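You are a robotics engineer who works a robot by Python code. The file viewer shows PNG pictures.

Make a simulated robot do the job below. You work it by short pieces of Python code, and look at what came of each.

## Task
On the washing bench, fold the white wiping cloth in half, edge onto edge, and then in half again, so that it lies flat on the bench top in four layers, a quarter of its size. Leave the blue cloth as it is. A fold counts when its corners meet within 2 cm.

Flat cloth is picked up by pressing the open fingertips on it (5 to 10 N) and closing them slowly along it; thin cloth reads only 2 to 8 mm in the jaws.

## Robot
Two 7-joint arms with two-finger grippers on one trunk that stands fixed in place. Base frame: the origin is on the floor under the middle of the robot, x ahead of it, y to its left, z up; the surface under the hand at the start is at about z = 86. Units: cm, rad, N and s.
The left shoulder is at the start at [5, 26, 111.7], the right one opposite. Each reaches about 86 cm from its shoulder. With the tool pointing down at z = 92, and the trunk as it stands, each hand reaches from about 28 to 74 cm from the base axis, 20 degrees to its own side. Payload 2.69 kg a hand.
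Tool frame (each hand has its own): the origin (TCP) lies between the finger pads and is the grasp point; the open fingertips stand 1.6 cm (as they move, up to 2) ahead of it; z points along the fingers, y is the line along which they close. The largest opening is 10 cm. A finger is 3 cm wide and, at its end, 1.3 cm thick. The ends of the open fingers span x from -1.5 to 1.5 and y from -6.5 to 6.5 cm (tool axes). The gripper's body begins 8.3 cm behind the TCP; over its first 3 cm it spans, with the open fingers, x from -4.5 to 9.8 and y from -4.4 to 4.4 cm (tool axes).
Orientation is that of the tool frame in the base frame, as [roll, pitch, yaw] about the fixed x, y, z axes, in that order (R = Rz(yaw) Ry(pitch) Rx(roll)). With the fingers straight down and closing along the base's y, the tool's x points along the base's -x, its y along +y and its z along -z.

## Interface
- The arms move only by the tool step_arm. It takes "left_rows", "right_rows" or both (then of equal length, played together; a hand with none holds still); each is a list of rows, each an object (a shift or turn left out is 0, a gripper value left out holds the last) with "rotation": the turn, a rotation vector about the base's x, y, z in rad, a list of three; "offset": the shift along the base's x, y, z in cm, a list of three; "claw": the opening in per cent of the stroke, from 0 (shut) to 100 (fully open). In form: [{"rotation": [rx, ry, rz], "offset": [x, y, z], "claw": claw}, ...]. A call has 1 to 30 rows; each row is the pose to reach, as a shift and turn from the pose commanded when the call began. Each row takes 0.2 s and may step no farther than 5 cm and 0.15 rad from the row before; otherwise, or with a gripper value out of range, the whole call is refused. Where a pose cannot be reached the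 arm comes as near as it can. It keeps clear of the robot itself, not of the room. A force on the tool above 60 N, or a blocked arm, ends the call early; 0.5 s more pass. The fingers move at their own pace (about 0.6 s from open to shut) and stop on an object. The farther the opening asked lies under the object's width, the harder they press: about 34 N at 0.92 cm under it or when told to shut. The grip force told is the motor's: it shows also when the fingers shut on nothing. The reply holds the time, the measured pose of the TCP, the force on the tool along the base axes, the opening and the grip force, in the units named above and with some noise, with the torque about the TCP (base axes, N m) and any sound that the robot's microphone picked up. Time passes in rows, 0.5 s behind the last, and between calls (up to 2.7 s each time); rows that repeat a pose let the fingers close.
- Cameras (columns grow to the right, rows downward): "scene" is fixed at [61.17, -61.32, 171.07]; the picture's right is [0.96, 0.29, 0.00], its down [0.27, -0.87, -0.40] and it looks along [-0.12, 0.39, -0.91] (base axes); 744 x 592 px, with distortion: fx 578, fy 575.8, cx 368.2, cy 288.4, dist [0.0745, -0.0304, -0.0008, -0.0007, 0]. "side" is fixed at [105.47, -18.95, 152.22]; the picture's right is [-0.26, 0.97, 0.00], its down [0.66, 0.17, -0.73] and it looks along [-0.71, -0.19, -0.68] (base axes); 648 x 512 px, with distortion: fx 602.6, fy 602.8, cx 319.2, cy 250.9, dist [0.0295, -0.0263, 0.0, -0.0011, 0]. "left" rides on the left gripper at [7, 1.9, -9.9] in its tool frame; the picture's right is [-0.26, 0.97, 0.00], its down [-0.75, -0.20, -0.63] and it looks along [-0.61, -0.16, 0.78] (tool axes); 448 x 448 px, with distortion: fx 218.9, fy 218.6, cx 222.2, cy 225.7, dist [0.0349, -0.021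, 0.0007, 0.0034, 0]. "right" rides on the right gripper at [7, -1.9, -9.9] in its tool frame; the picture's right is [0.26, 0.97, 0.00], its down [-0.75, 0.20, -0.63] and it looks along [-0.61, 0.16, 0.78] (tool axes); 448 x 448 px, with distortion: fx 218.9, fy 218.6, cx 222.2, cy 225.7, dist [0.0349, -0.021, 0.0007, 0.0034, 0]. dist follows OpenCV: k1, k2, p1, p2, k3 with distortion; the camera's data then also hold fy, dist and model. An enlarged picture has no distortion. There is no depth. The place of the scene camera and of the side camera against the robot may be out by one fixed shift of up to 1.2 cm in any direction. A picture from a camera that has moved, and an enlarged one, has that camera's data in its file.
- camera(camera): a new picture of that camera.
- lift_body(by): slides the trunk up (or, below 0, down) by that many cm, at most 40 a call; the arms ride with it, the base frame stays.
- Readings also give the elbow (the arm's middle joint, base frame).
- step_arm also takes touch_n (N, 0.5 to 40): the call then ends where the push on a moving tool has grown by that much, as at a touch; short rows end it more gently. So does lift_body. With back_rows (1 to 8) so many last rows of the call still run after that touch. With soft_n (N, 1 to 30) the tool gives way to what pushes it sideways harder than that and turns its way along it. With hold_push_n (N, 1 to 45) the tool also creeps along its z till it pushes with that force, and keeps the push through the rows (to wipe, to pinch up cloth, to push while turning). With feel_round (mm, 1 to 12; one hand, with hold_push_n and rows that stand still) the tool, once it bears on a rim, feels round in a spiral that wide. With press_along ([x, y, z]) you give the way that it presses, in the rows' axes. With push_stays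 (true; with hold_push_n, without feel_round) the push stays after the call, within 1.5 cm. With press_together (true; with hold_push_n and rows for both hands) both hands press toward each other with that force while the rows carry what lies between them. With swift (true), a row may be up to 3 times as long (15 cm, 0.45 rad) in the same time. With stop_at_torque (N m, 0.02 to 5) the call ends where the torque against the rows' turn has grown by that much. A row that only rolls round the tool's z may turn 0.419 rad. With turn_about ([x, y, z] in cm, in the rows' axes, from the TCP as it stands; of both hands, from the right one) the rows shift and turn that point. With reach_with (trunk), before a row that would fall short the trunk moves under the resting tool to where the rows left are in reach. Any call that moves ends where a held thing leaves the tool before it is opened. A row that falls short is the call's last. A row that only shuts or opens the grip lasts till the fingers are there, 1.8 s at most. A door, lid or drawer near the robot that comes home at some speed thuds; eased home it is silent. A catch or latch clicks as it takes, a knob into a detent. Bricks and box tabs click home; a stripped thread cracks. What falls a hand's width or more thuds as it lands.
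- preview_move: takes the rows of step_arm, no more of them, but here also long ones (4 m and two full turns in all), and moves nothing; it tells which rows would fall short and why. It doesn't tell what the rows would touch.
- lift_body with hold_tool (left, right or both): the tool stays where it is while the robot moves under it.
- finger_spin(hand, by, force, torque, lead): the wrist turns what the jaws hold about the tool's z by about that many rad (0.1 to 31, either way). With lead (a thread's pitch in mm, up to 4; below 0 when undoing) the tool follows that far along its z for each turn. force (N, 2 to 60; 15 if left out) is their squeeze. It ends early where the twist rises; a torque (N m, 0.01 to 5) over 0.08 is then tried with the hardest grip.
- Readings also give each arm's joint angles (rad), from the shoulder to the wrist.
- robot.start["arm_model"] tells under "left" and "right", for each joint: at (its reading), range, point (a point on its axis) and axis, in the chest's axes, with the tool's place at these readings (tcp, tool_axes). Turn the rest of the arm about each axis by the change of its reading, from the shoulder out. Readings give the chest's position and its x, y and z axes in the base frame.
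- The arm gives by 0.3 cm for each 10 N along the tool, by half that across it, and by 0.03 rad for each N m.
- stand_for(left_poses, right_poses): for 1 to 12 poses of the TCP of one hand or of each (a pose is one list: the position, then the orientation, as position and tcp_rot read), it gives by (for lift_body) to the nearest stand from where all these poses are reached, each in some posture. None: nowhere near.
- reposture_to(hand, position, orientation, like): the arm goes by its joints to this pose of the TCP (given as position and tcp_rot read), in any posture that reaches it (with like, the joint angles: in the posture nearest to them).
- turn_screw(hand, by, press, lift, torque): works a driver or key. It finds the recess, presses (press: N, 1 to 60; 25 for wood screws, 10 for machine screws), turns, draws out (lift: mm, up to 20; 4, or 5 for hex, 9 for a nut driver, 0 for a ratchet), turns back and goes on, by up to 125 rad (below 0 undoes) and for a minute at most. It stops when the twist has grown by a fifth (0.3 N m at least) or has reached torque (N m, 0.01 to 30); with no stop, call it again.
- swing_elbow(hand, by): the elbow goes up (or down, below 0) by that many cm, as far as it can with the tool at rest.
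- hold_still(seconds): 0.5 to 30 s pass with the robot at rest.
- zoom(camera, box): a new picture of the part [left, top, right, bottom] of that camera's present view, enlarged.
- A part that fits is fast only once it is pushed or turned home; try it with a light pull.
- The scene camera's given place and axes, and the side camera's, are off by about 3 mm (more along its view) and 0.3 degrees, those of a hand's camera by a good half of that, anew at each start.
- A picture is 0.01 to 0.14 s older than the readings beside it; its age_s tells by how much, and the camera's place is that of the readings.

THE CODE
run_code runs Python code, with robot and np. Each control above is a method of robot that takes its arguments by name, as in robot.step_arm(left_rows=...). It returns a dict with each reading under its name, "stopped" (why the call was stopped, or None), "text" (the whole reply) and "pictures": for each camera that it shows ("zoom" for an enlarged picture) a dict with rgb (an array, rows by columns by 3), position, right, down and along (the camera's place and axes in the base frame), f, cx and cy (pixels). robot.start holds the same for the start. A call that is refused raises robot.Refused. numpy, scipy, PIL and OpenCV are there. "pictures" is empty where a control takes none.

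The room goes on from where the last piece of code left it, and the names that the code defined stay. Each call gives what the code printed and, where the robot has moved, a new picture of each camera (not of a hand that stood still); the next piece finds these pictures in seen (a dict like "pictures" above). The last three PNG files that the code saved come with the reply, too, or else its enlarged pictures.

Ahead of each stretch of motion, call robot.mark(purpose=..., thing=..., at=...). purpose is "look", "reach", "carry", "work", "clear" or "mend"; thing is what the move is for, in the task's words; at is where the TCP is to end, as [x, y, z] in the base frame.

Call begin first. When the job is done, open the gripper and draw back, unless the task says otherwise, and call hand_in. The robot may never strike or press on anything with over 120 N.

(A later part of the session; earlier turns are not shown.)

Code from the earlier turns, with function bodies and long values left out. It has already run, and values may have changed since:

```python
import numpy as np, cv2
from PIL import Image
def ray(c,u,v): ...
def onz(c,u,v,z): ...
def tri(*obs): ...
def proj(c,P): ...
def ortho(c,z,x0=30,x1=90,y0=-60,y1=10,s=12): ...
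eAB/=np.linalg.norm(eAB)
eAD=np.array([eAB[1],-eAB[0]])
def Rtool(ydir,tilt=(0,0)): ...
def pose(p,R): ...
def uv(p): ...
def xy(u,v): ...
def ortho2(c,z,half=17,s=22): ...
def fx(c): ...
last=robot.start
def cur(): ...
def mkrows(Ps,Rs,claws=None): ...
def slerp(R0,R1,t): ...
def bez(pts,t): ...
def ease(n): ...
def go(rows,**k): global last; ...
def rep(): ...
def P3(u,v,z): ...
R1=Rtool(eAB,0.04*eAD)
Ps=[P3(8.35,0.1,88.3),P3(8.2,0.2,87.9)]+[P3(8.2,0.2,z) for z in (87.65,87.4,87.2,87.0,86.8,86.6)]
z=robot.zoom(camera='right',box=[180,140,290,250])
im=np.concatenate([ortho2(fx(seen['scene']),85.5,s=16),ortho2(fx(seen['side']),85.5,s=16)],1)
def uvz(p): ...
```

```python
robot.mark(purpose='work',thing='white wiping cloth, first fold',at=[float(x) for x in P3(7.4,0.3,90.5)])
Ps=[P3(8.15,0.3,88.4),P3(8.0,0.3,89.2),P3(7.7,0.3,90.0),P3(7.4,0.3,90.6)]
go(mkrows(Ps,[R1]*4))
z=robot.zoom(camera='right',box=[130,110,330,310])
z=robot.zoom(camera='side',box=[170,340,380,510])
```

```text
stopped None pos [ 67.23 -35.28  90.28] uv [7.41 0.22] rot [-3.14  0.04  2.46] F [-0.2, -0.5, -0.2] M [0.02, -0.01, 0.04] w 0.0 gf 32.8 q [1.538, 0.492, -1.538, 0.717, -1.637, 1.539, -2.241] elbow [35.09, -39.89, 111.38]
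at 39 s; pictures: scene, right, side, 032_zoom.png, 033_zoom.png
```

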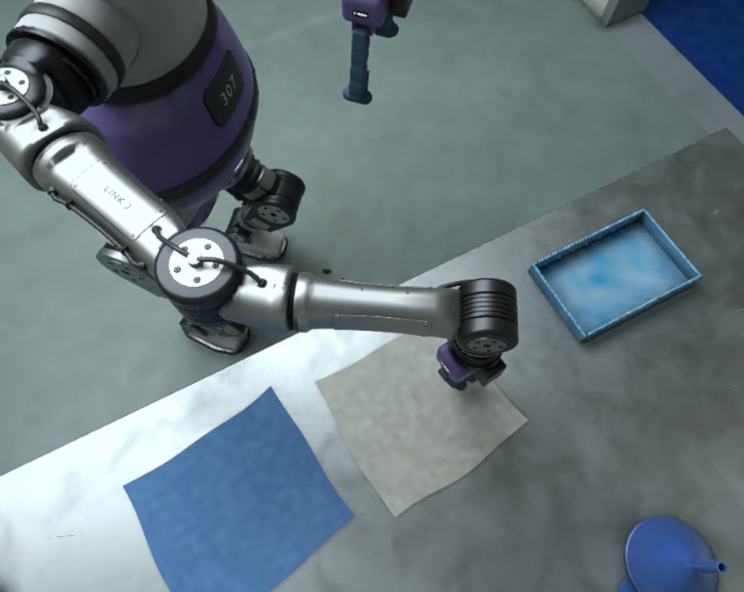

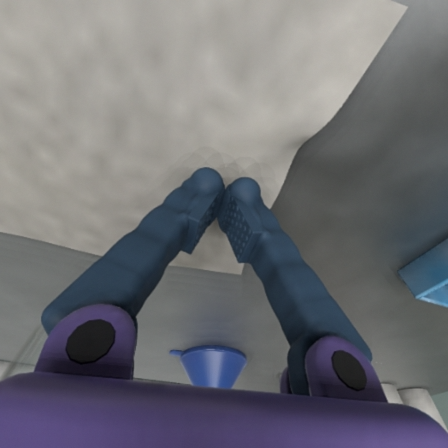

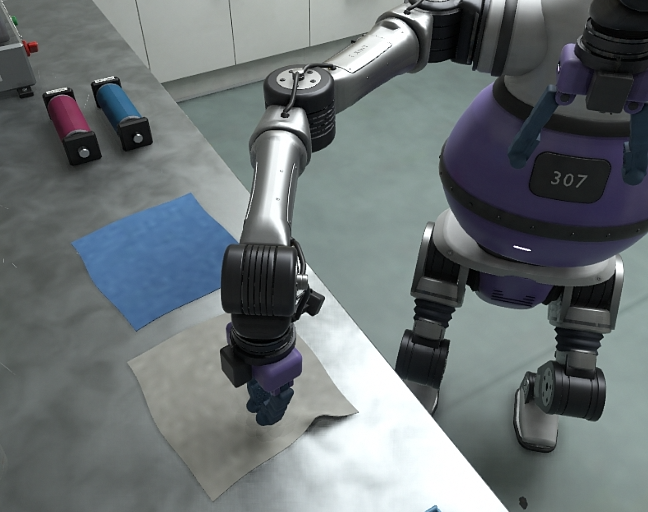

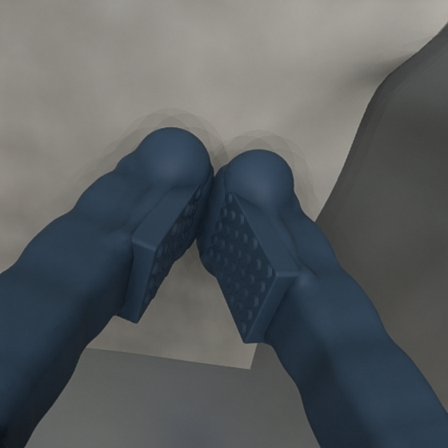

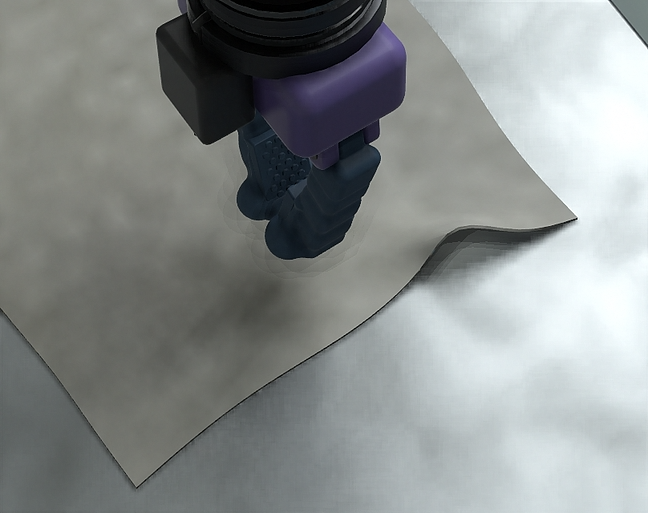

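```python
def enh(im,lo=2,hi=98):
    g=cv2.GaussianBlur(im.astype(np.float32).mean(2),(0,0),1.0); a,b=np.percentile(g,[lo,hi]); return np.clip((g-a)/(b-a)*255,0,255).astype(np.uint8)
z=robot.zoom(camera='side',box=[265,375,370,460]);Image.fromarray(z['pictures']['zoom']['rgb']).save('o3.png')
z=robot.zoom(camera='right',box=[230,0,430,230]);Image.fromarray(z['pictures']['zoom']['rgb']).save('o2.png')
zs=robot.zoom(camera='scene',box=[290,290,550,540])['pictures']['zoom'];zd=robot.zoom(camera='side',box=[105,270,385,512])['pictures']['zoom']
im=np.concatenate([ortho2(fx(zs),85.5,s=18),ortho2(fx(zd),85.5,s=18)],1);Image.fromarray(im).save('o1.png')
```

```text
at 39 s; pictures: o3.png, o2.png, o1.png
```

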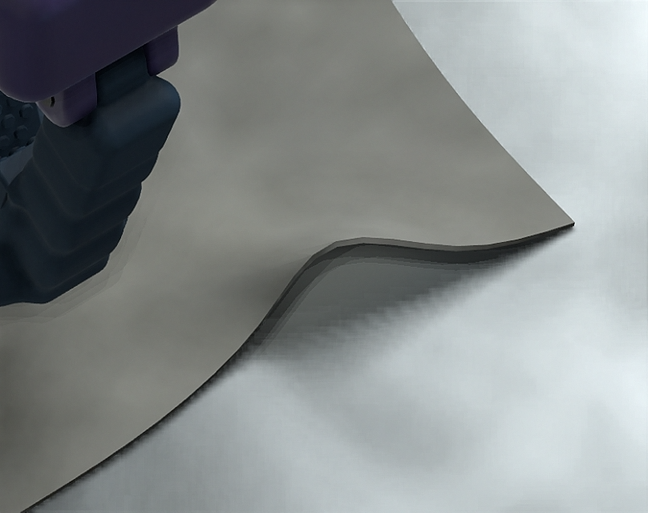

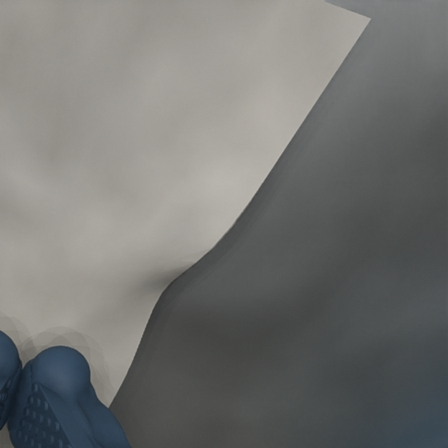

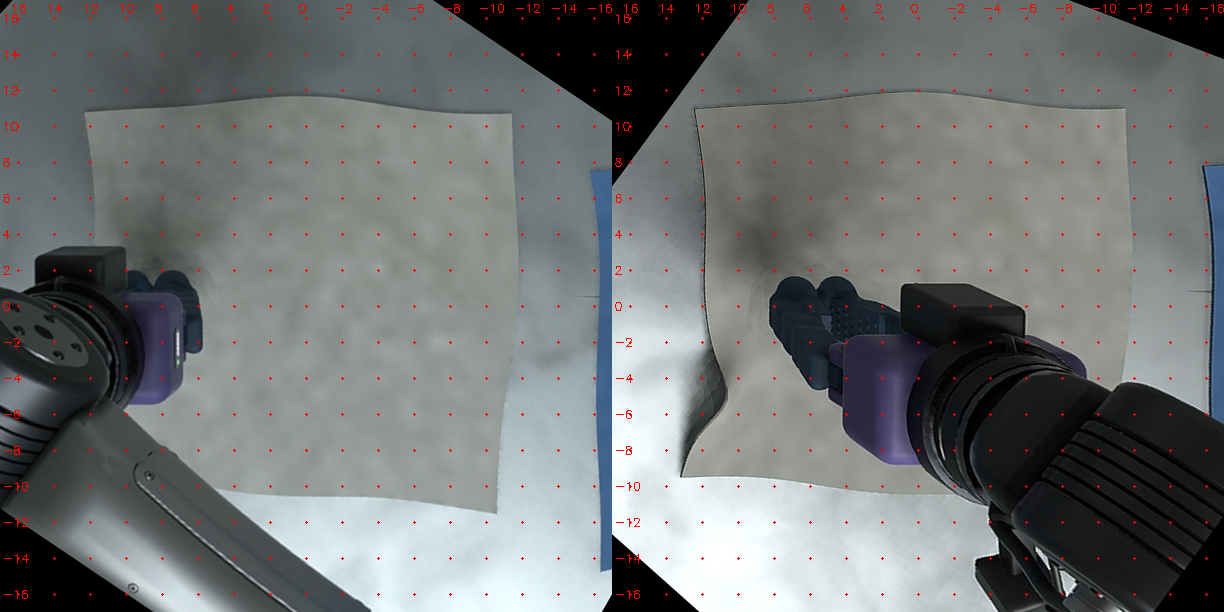

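```python
robot.mark(purpose='mend',thing='white wiping cloth, pinch its left edge again',at=[float(x) for x in P3(8.8,-0.1,87.8)])
R2=Rtool(eAB,-0.018*eAB+0.005*eAD)
p0,R0=cur()
Ps=[P3(7.9,0.1,90.1),P3(8.5,0,89.7),P3(8.8,-0.1,89.2),P3(8.8,-0.1,88.7)]+[P3(8.8,-0.1,z) for z in (88.3,88.05,87.85,87.65,87.45,87.25)]
Rs=[slerp(R0,R2,t) for t in (0.3,0.6,1)]+[R2]*7
rows=mkrows(Ps,Rs,[30,60]+[60]*8)
print(robot.preview_move(right_rows=rows)['text'])
go(rows,touch_n=3)
z=robot.zoom(camera='right',box=[130,110,330,310])
z=robot.zoom(camera='side',box=[200,360,370,490])
```

```text
every row is in reach
stopped stopped in row 8 (right hand): the force on the tool changed by as much as was asked; the commanded pose now lies on the row's line, as far along as the tool got pos [ 67.92 -34.01  88.09] uv [ 8.83 -0.04] rot [-3.12  0.01  2.46] F [-1.8, 0.4, 0.7] M [0.02, 0.0, 0.02] w 6.06 gf 0.0 q [1.506, 0.396, -1.539, 0.562, -1.628, 1.534, -2.299] elbow [36.33, -36.86, 110.24]
at 41 s; pictures: scene, right, side, 041_zoom.png, 042_zoom.png
```

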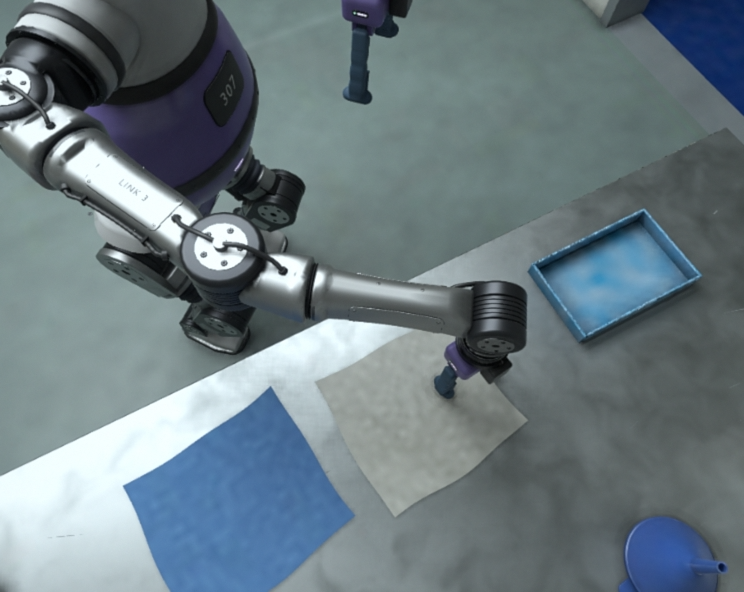

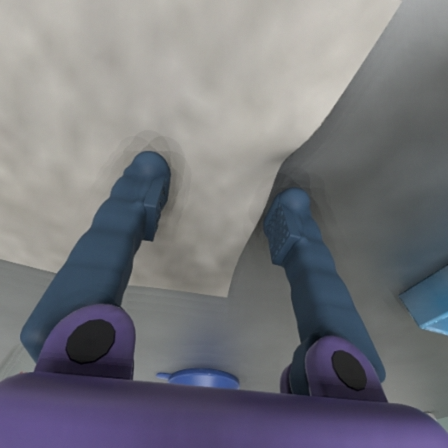

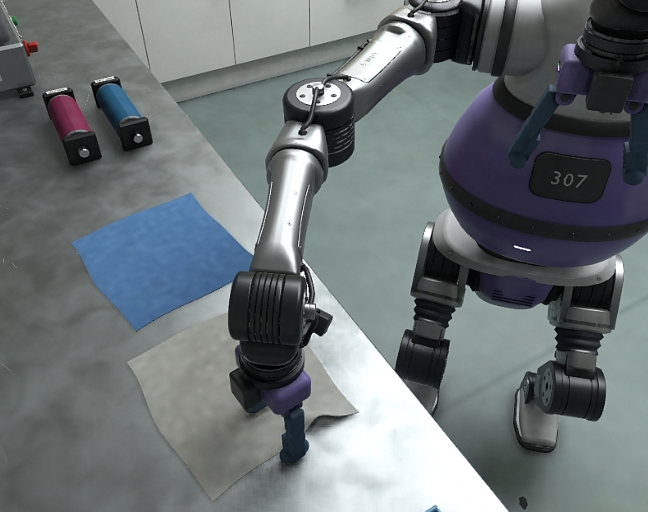

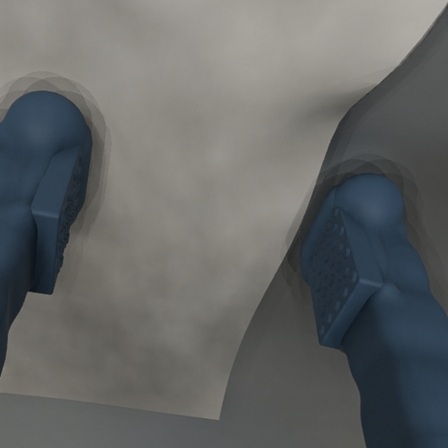

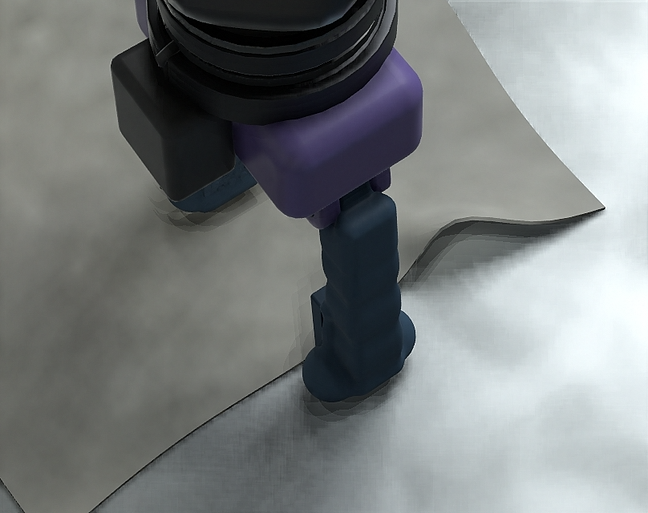

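```python
def close_rows(c0,c1,step=4,pre=3,shift=(0,0,0)):
    cs=list(np.arange(c0-step,c1-0.01,-step)); n=len(cs)
    return [{'offset':[0,0,0]}]*pre+[{'offset':[float(s*(i+1)/n) for s in shift],'claw':float(c)} for i,c in enumerate(cs)]
t0=last['clock']
go(close_rows(60,28,shift=(*(-0.6*eAB),0)),hold_push_n=7)
print(last['clock']-t0)
z=robot.zoom(camera='right',box=[130,110,330,310])
z=robot.zoom(camera='side',box=[200,360,370,490])
```

```text
stopped None pos [ 67.49 -34.52  87.88] uv [ 8.17 -0.05] rot [-3.12  0.01  2.46] F [1.8, 0.6, 7.3] M [-0.08, 0.1, 0.0] w 2.79 gf 0.1 q [1.504, 0.421, -1.541, 0.599, -1.632, 1.532, -2.281] elbow [35.9, -37.72, 110.24]
3.0
at 44 s; pictures: scene, right, side, 045_zoom.png, 046_zoom.png
```

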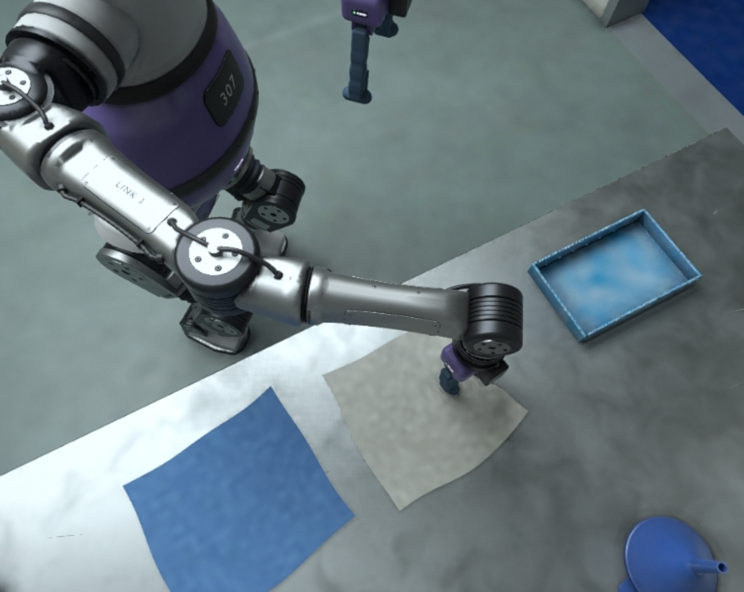

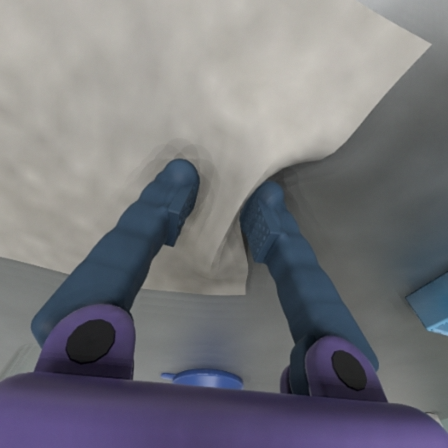

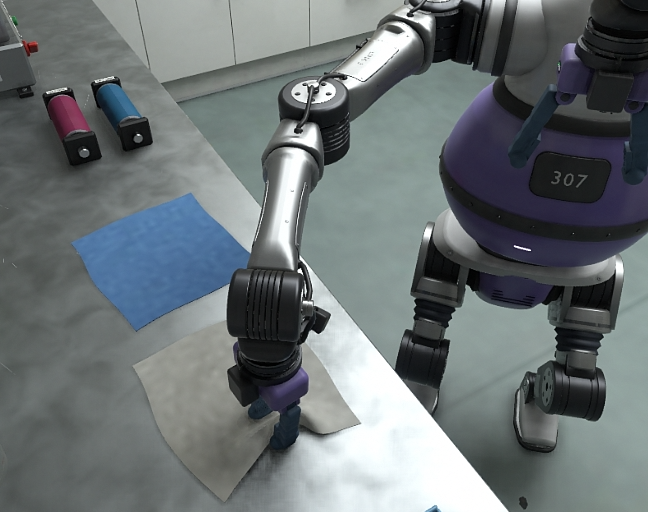

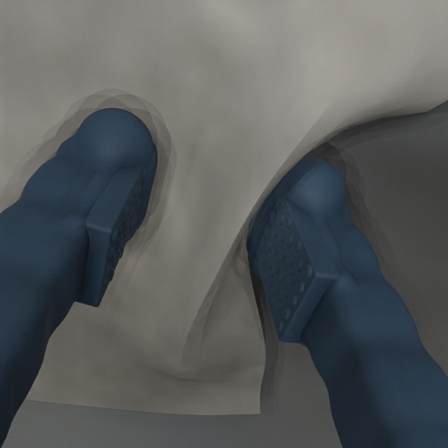

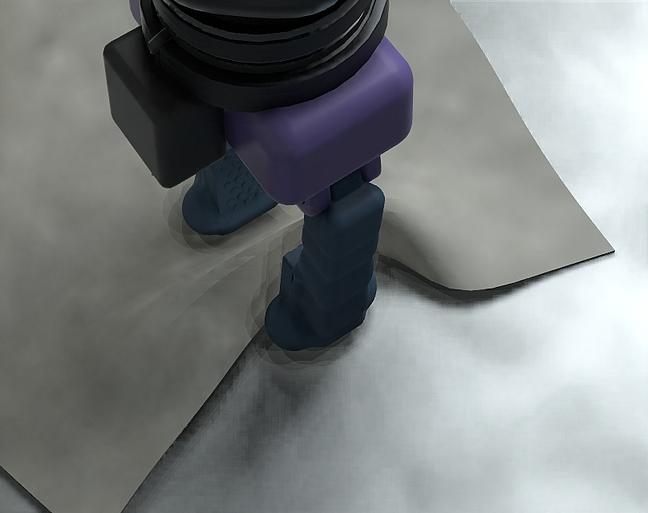

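```python
rows=close_rows(28,0,pre=0,shift=(*(-0.4*eAB),0)); rows+=[dict(rows[-1])]*2
t0=last['clock']
go(rows,hold_push_n=6)
print(last['clock']-t0)
z=robot.zoom(camera='right',box=[130,110,330,310])
z=robot.zoom(camera='side',box=[200,360,370,490])
```

```text
stopped None pos [ 67.29 -34.81  87.76] uv [ 7.82 -0.03] rot [-3.12  0.01  2.46] F [0.4, 0.1, 5.8] M [0.0, 0.03, 0.01] w 0.36 gf 9.5 q [1.501, 0.44, -1.541, 0.625, -1.632, 1.531, -2.274] elbow [35.43, -38.21, 109.99]
16.6
at 61 s; pictures: scene, right, side, 049_zoom.png, 050_zoom.png
```

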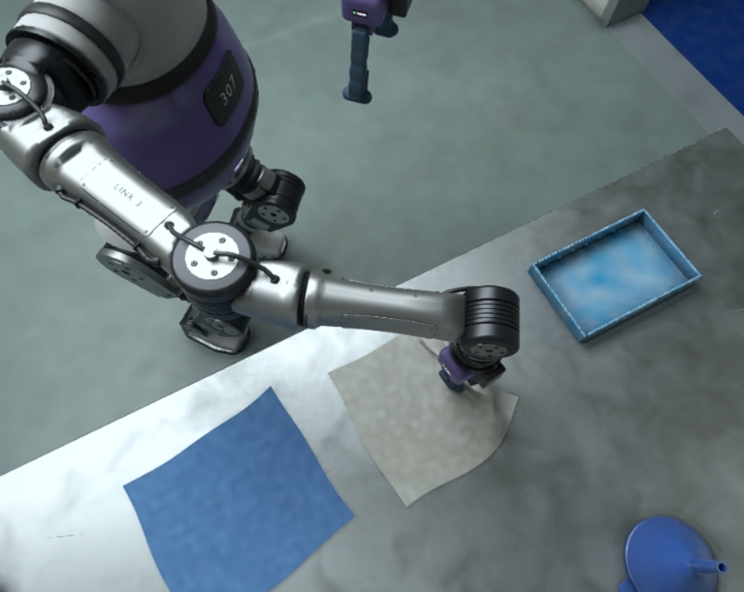

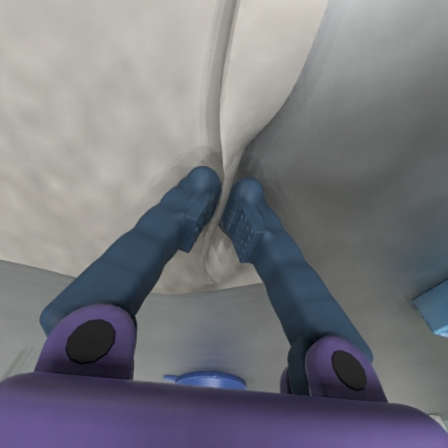

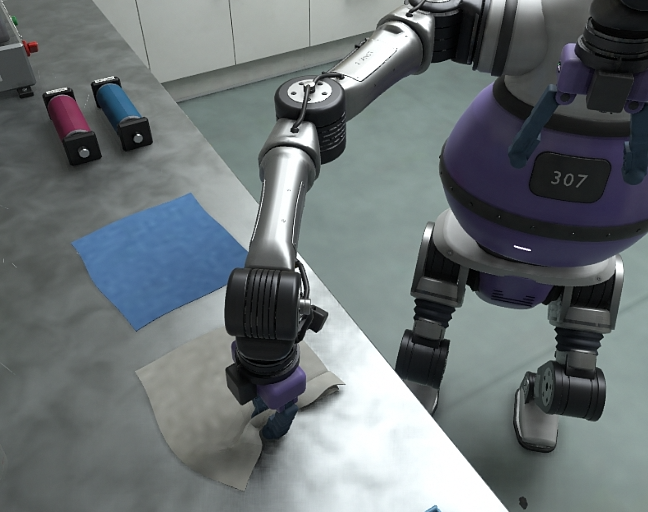

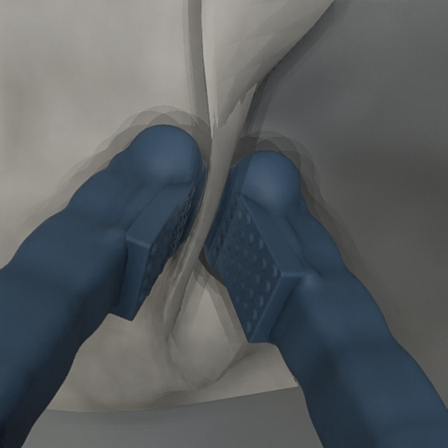

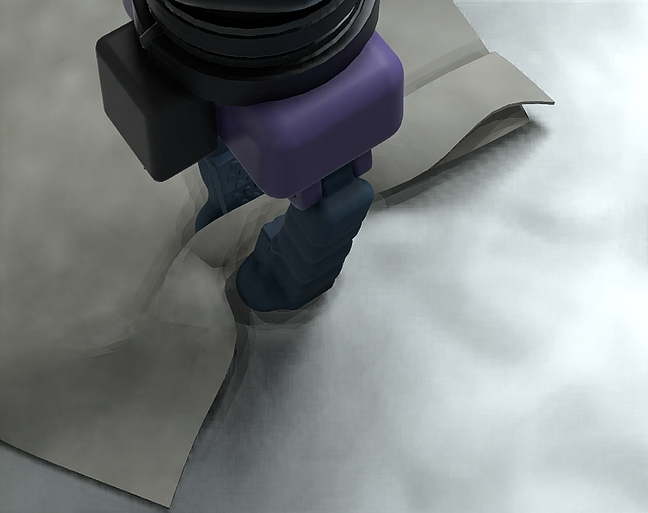

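```python
def views(z=85.8,s=18,name='o1.png'):
    global zs,zd
    zs=fx(robot.zoom(camera='scene',box=[280,280,560,550])['pictures']['zoom']);zd=fx(robot.zoom(camera='side',box=[95,270,400,512])['pictures']['zoom'])
    im=np.concatenate([ortho2(zs,z,s=s),ortho2(zd,z,s=s)],1);Image.fromarray(im).save(name)
    Image.fromarray(zs['rgb']).save('zs.png');Image.fromarray(zd['rgb']).save('zd.png')
SH=np.array([0,0.35,0.4])
views()
```

```text
at 61 s; pictures: o1.png, zs.png, zd.png
```

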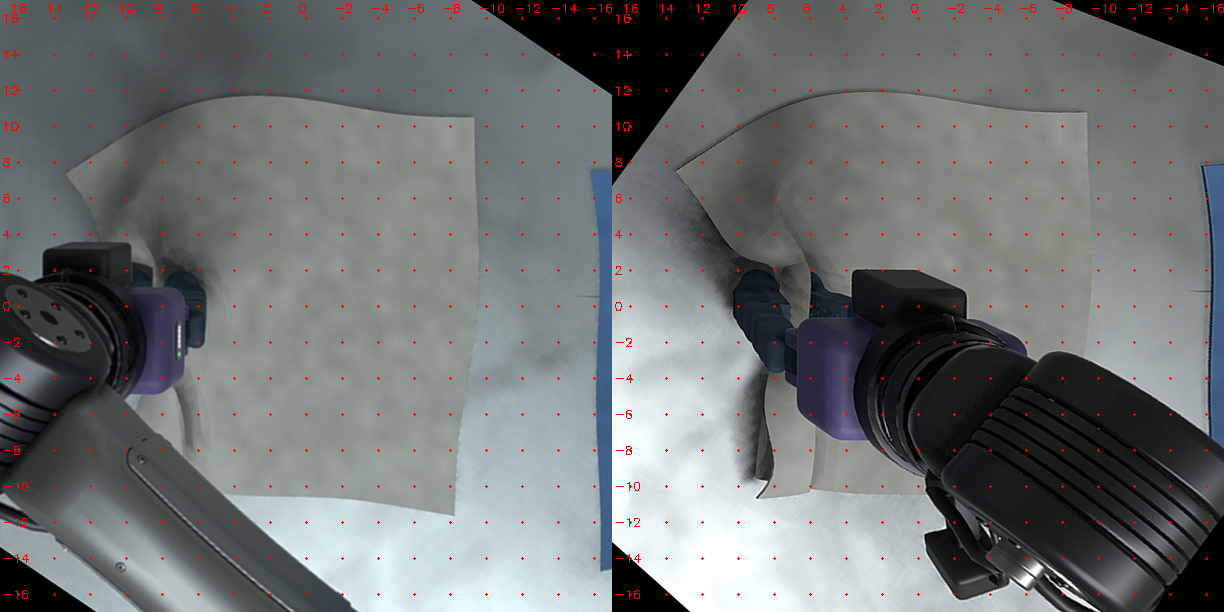

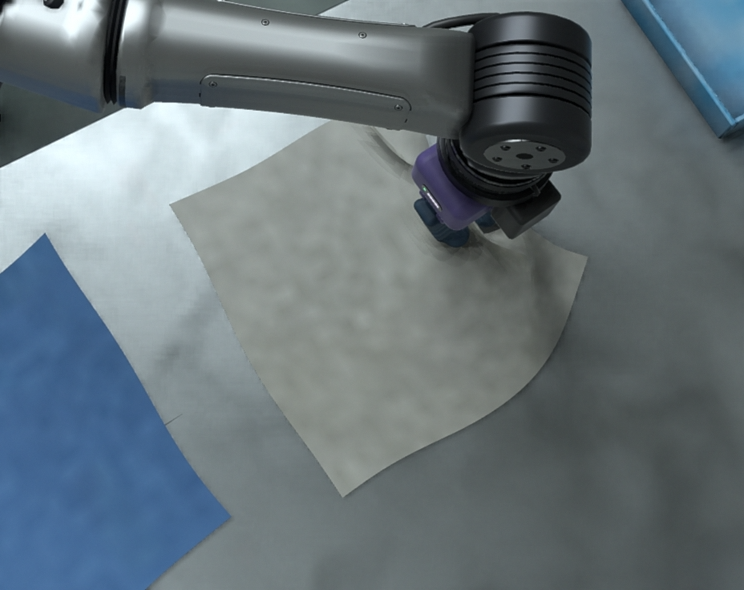

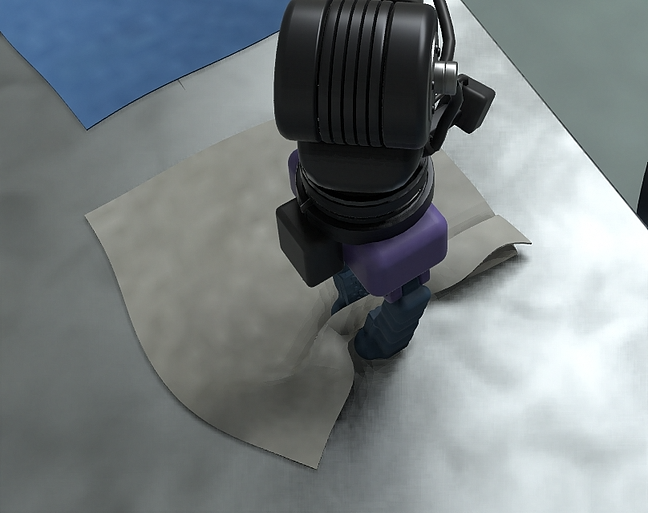

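```python
robot.mark(purpose='work',thing='white wiping cloth, first fold: left edge onto right edge',at=[float(x) for x in P3(-4,0,88.6)])
p0,R0=cur(); R3=Rtool(eAB)
T=ease(9); pts=[P3(7.82,0,87.8),P3(7.6,0,91),P3(6.3,0,93.3),P3(4.2,0,94.3)]
go(mkrows([bez(pts,t) for t in T],[slerp(R0,R3,t) for t in T]))
views()
```

```text
stopped None pos [ 64.84 -37.69  93.97] uv [ 4.04 -0.13] rot [ 3.14 -0.01  2.46] F [-0.3, -0.4, 0.6] M [-0.01, 0.01, 0.02] w 0.27 gf 7.2 q [1.588, 0.595, -1.511, 0.819, -1.599, 1.634, -2.239] elbow [33.44, -43.08, 112.5]
at 64 s; pictures: scene, right, side, o1.png, zs.png, zd.png
```

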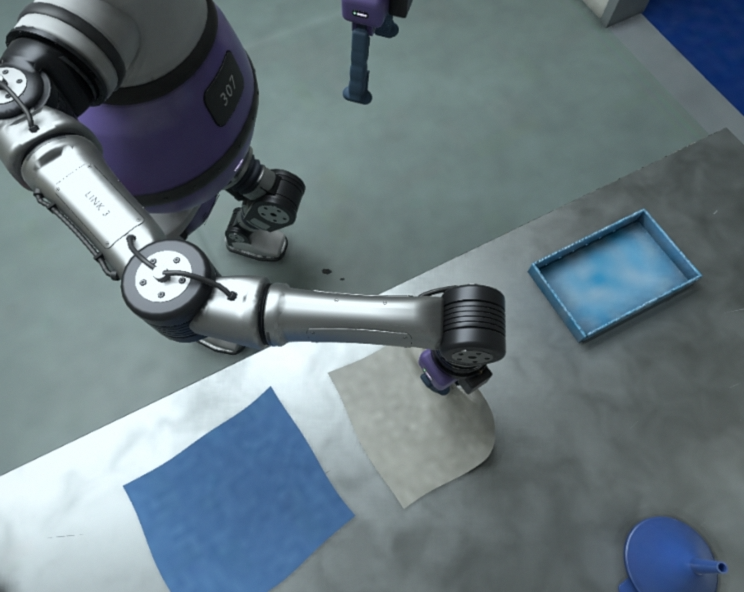

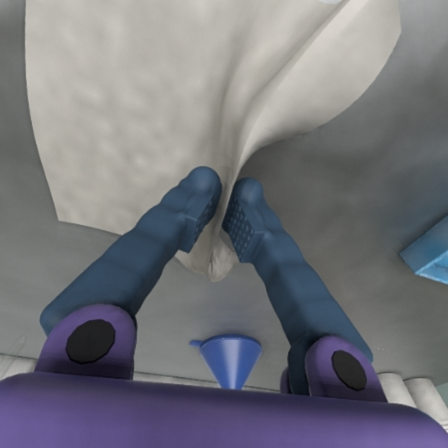

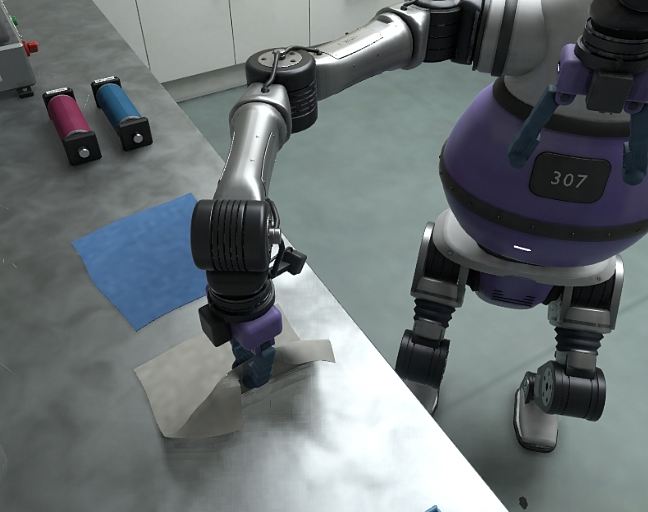

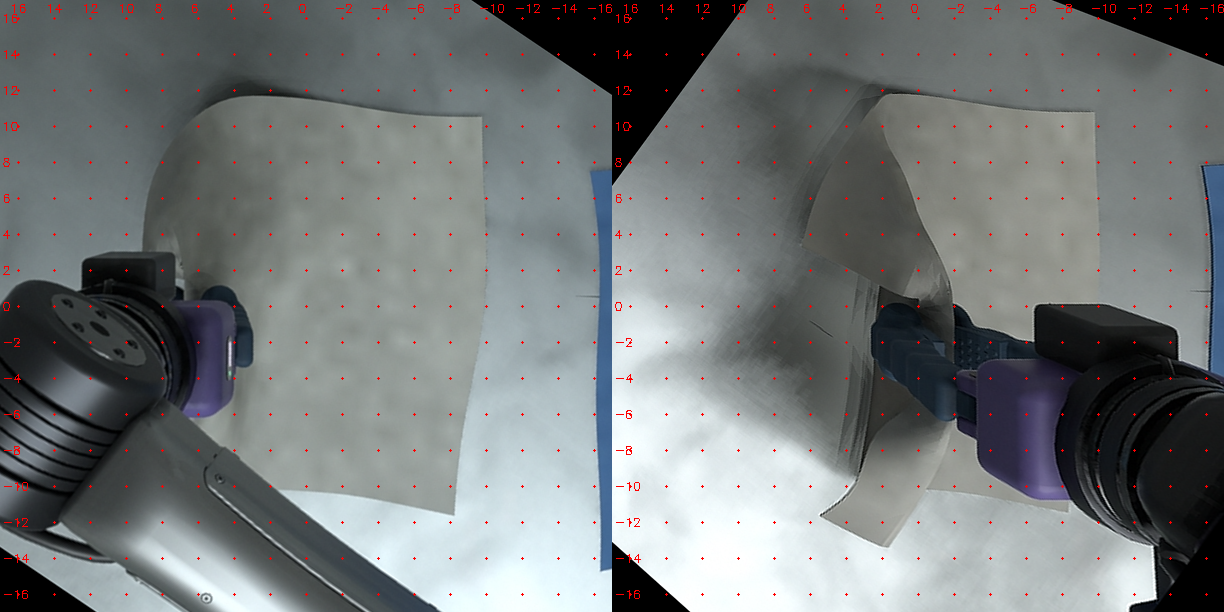

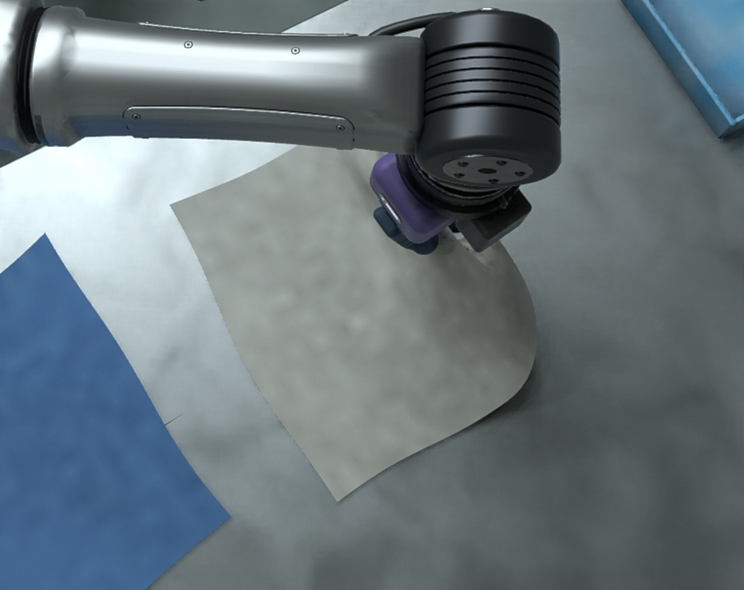

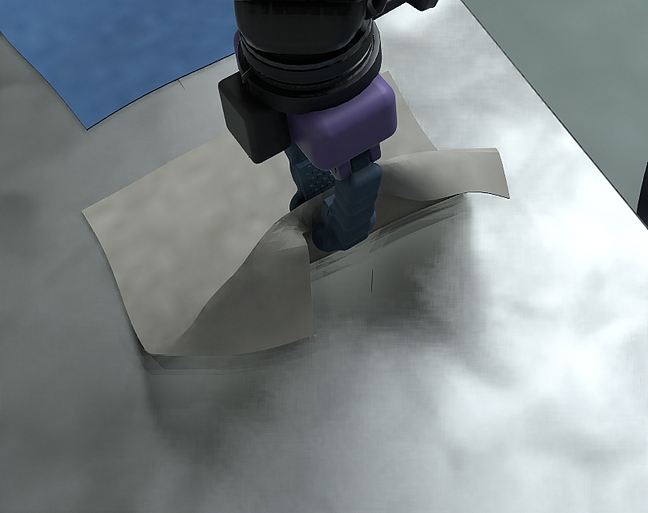

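```python
def pinchpt():
    p,R=cur(); return p+1.1*R[:,2]
def tcp_from(pp,R): return np.array(pp)-1.1*R[:,2]
pp0=pinchpt(); print(uvz(pp0))
T=ease(10); pts=[pp0,P3(1.8,0,93.0),P3(-0.6,0,91.9),P3(-1.8,0,90.0)]
Rs=[Rtool(eAB,0.7*t*eAB) for t in T]
rows=mkrows([tcp_from(bez(pts,t),R) for t,R in zip(T,Rs)],Rs)
print(robot.preview_move(right_rows=rows)['text'])
go(rows); print(uvz(pinchpt()))
views()
```

```text
[ 4.04 -0.14 92.87]
every row is in reach
stopped None pos [ 60.94 -42.72  90.92] uv [-2.33 -0.01] rot [2.44 0.   2.46] F [-0.3, 0.5, -0.3] M [-0.01, 0.0, -0.02] w 0.27 gf 8.0 q [1.229, 1.11, -1.225, 1.251, -1.187, 1.082, -2.492] elbow [20.49, -54.72, 107.03]
[-1.62 -0.01 90.08]
at 67 s; pictures: scene, right, side, o1.png, zs.png, zd.png
```

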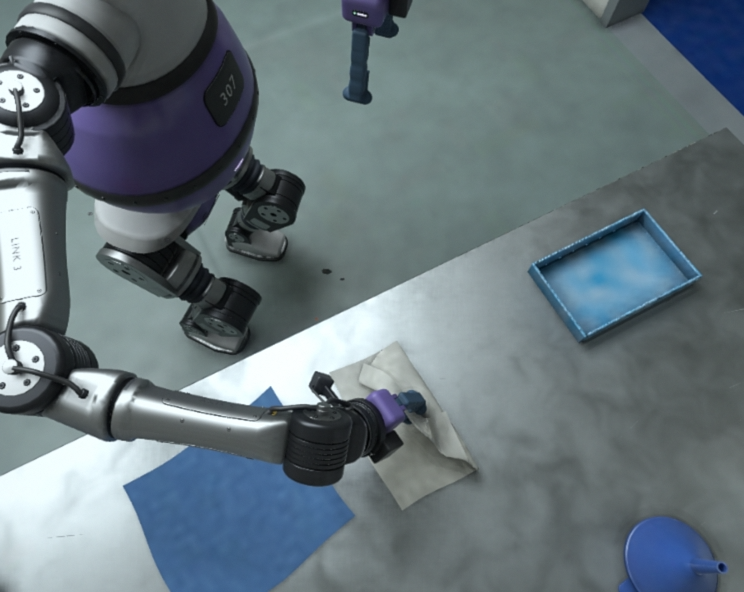

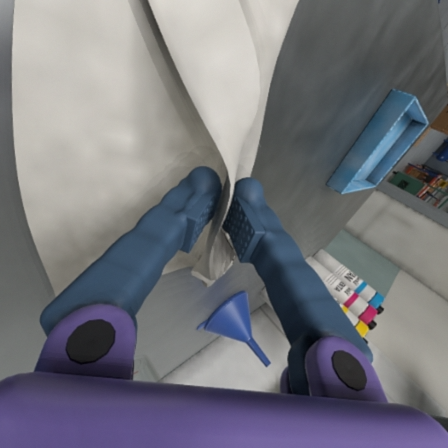

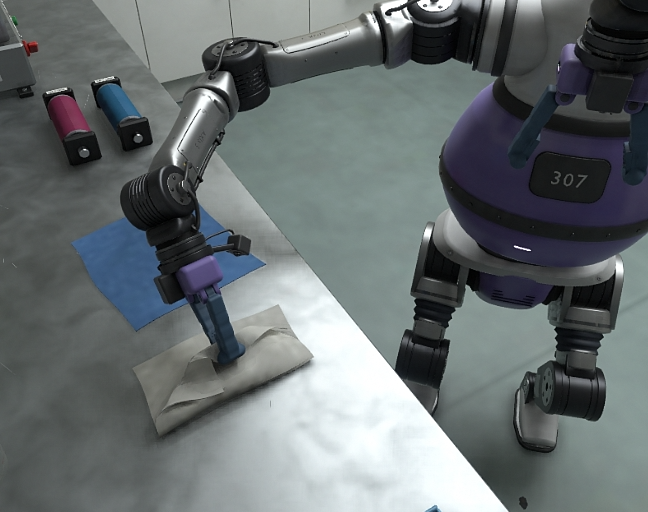

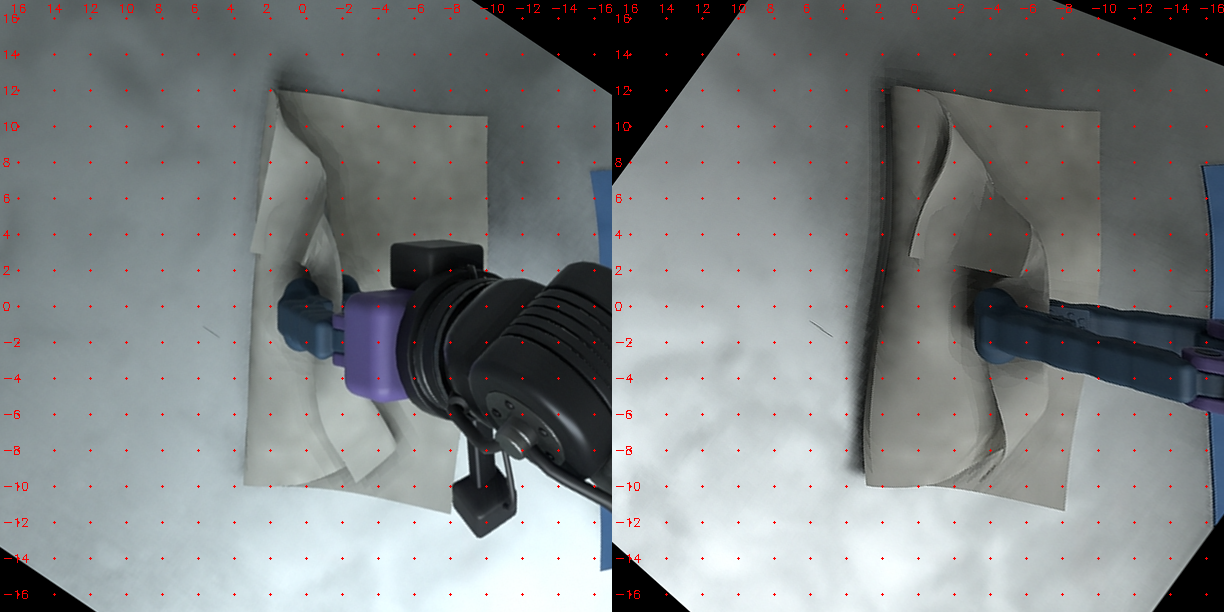

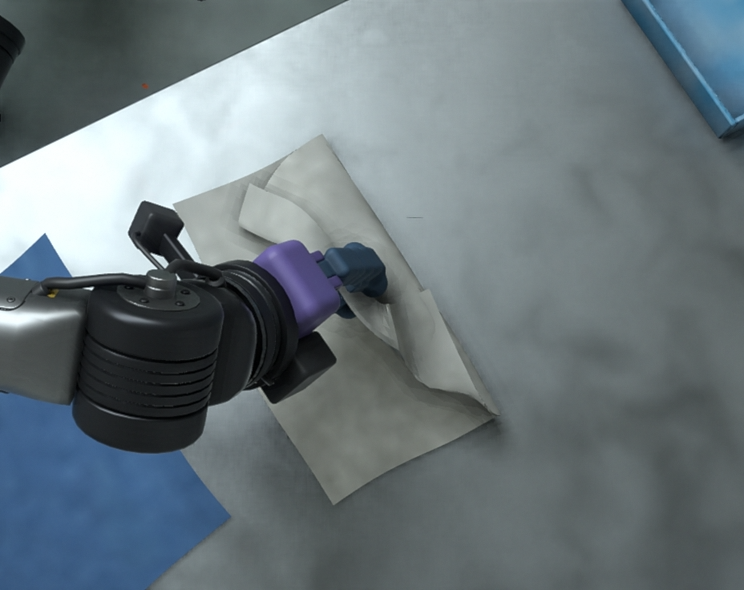

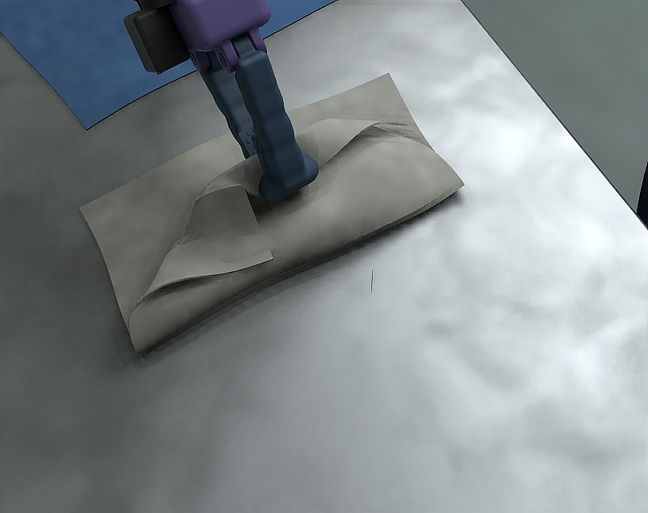

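```python
pp0=pinchpt()
T=ease(6); pts=[pp0,P3(-2.6,0,89.4),P3(-3.1,0,88.5)]
Rs=[Rtool(eAB,(0.7+0.22*t)*eAB) for t in T]
Ps=[tcp_from(bez(pts,t),R) for t,R in zip(T,Rs)]; cl=[None]*6
Rf=Rs[-1]; pf=Ps[-1]
for w in (1.0,2.0,3.0,4.0,5.0):
    Ps.append(pf+Rf[:,1]*(w-0.3)/2); Rs.append(Rf); cl.append(w*10)
print(Rf[:,1],uvz(Ps[-1]))
rows=mkrows(Ps,Rs,cl)
print(robot.preview_move(right_rows=rows)['text'])
go(rows); print(uvz(pinchpt()))
views()
```

```text
[0.38 0.47 0.8 ] [-2.55  0.   91.04]
every row is in reach
stopped None pos [ 60.82 -43.05  90.98] uv [-2.66  0.1 ] rot [ 2.22 -0.    2.46] F [0.2, 0.4, 0.5] M [-0.03, -0.01, -0.02] w 5.03 gf 0.1 q [1.082, 1.154, -1.121, 1.244, -0.951, 0.969, -2.693] elbow [18.76, -55.5, 105.7]
[-1.79  0.1  90.31]
at 69 s; pictures: scene, right, side, o1.png, zs.png, zd.png
```

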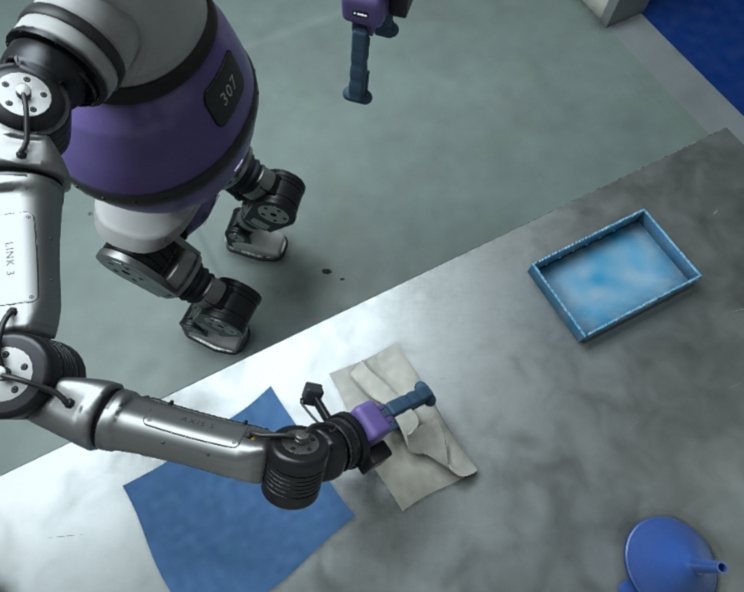

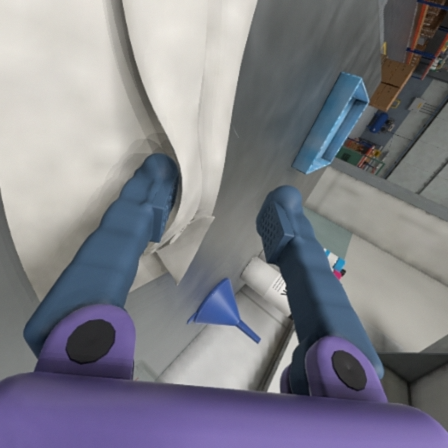

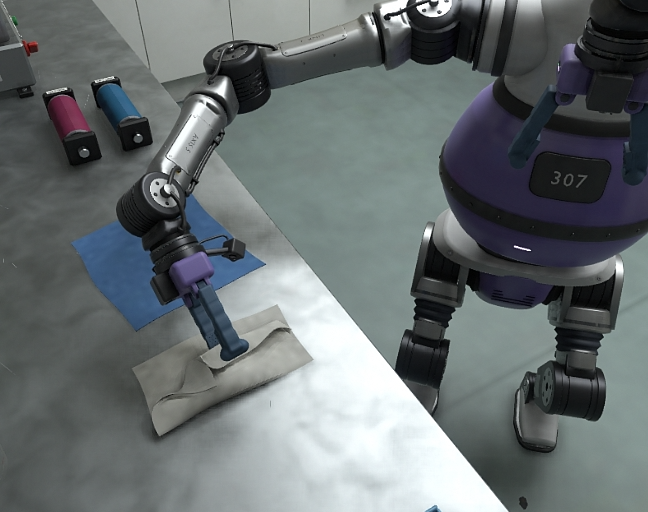

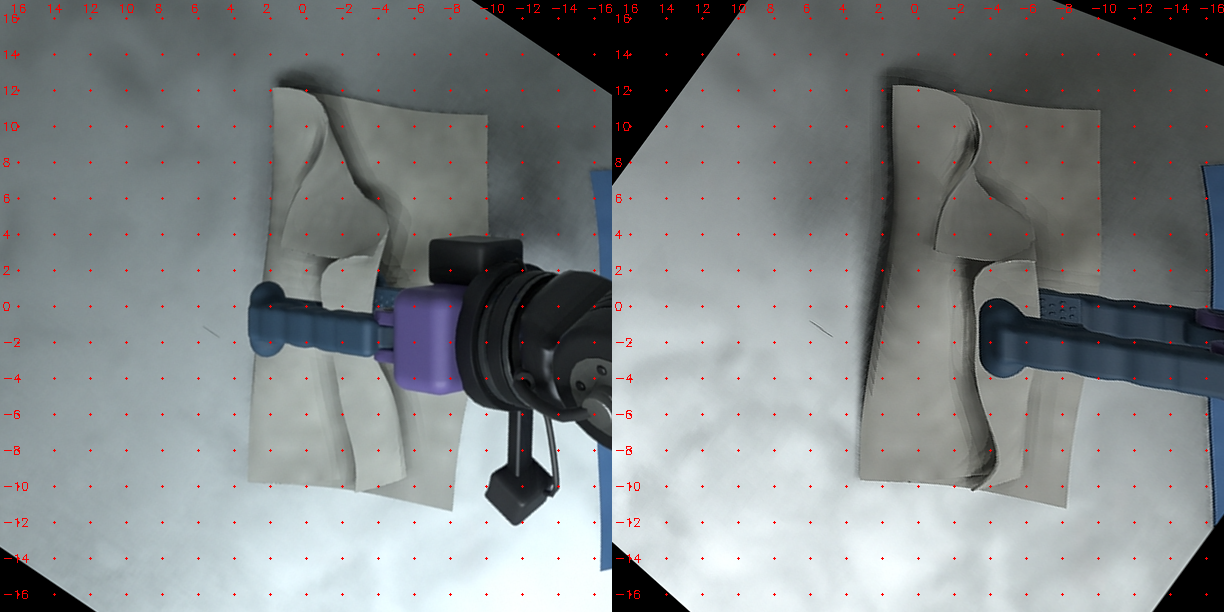

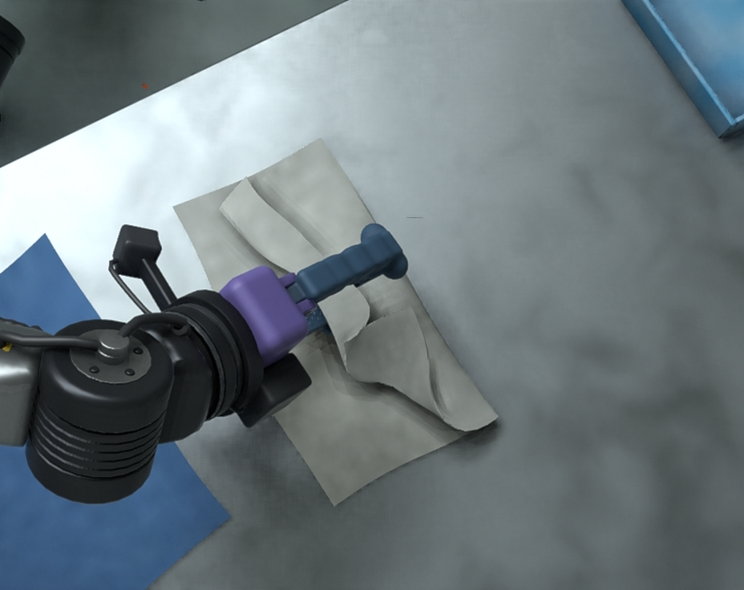

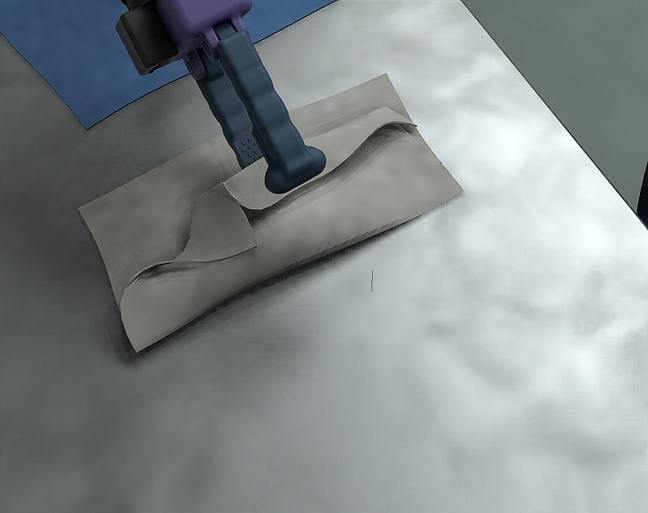

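```python
p0,R0=cur(); e=P3(uv(p0)[0]-4.2,0,p0[2]+2.0)
robot.mark(purpose='clear',thing='white wiping cloth',at=[float(x) for x in e])
T=ease(6)
go(mkrows([bez([p0,P3(uv(p0)[0]-2.8,0,p0[2]+0.2),e],t) for t in T],[R0]*6))
def views2(bs=[320,325,500,520],bd=[120,290,330,450]):
    global zs,zd
    zs=fx(robot.zoom(camera='scene',box=bs)['pictures']['zoom']);zd=fx(robot.zoom(camera='side',box=bd)['pictures']['zoom'])
    im=np.concatenate([ortho2(zs,85.8,s=18),ortho2(zd,85.8,s=18)],1);Image.fromarray(im).save('o1.png')
    for c,n in ((zs,'zs.png'),(zd,'zd.png')):
        im=c['rgb'].astype(np.float32); lo,hi=np.percentile(im,[1,90]); Image.fromarray(np.clip((im-lo)/(hi-lo)*235,0,255).astype(np.uint8)).save(n)
views2()
```

```text
stopped None pos [ 58.18 -46.18  92.97] uv [-6.75  0.01] rot [ 2.22 -0.    2.46] F [-0.9, 0.4, -0.1] M [-0.03, -0.02, -0.03] w 5.03 gf 0.1 q [1.065, 1.251, -1.086, 1.283, -0.904, 1.023, -2.721] elbow [16.06, -56.66, 106.73]
at 71 s; pictures: scene, right, side, o1.png, zs.png, zd.png
```

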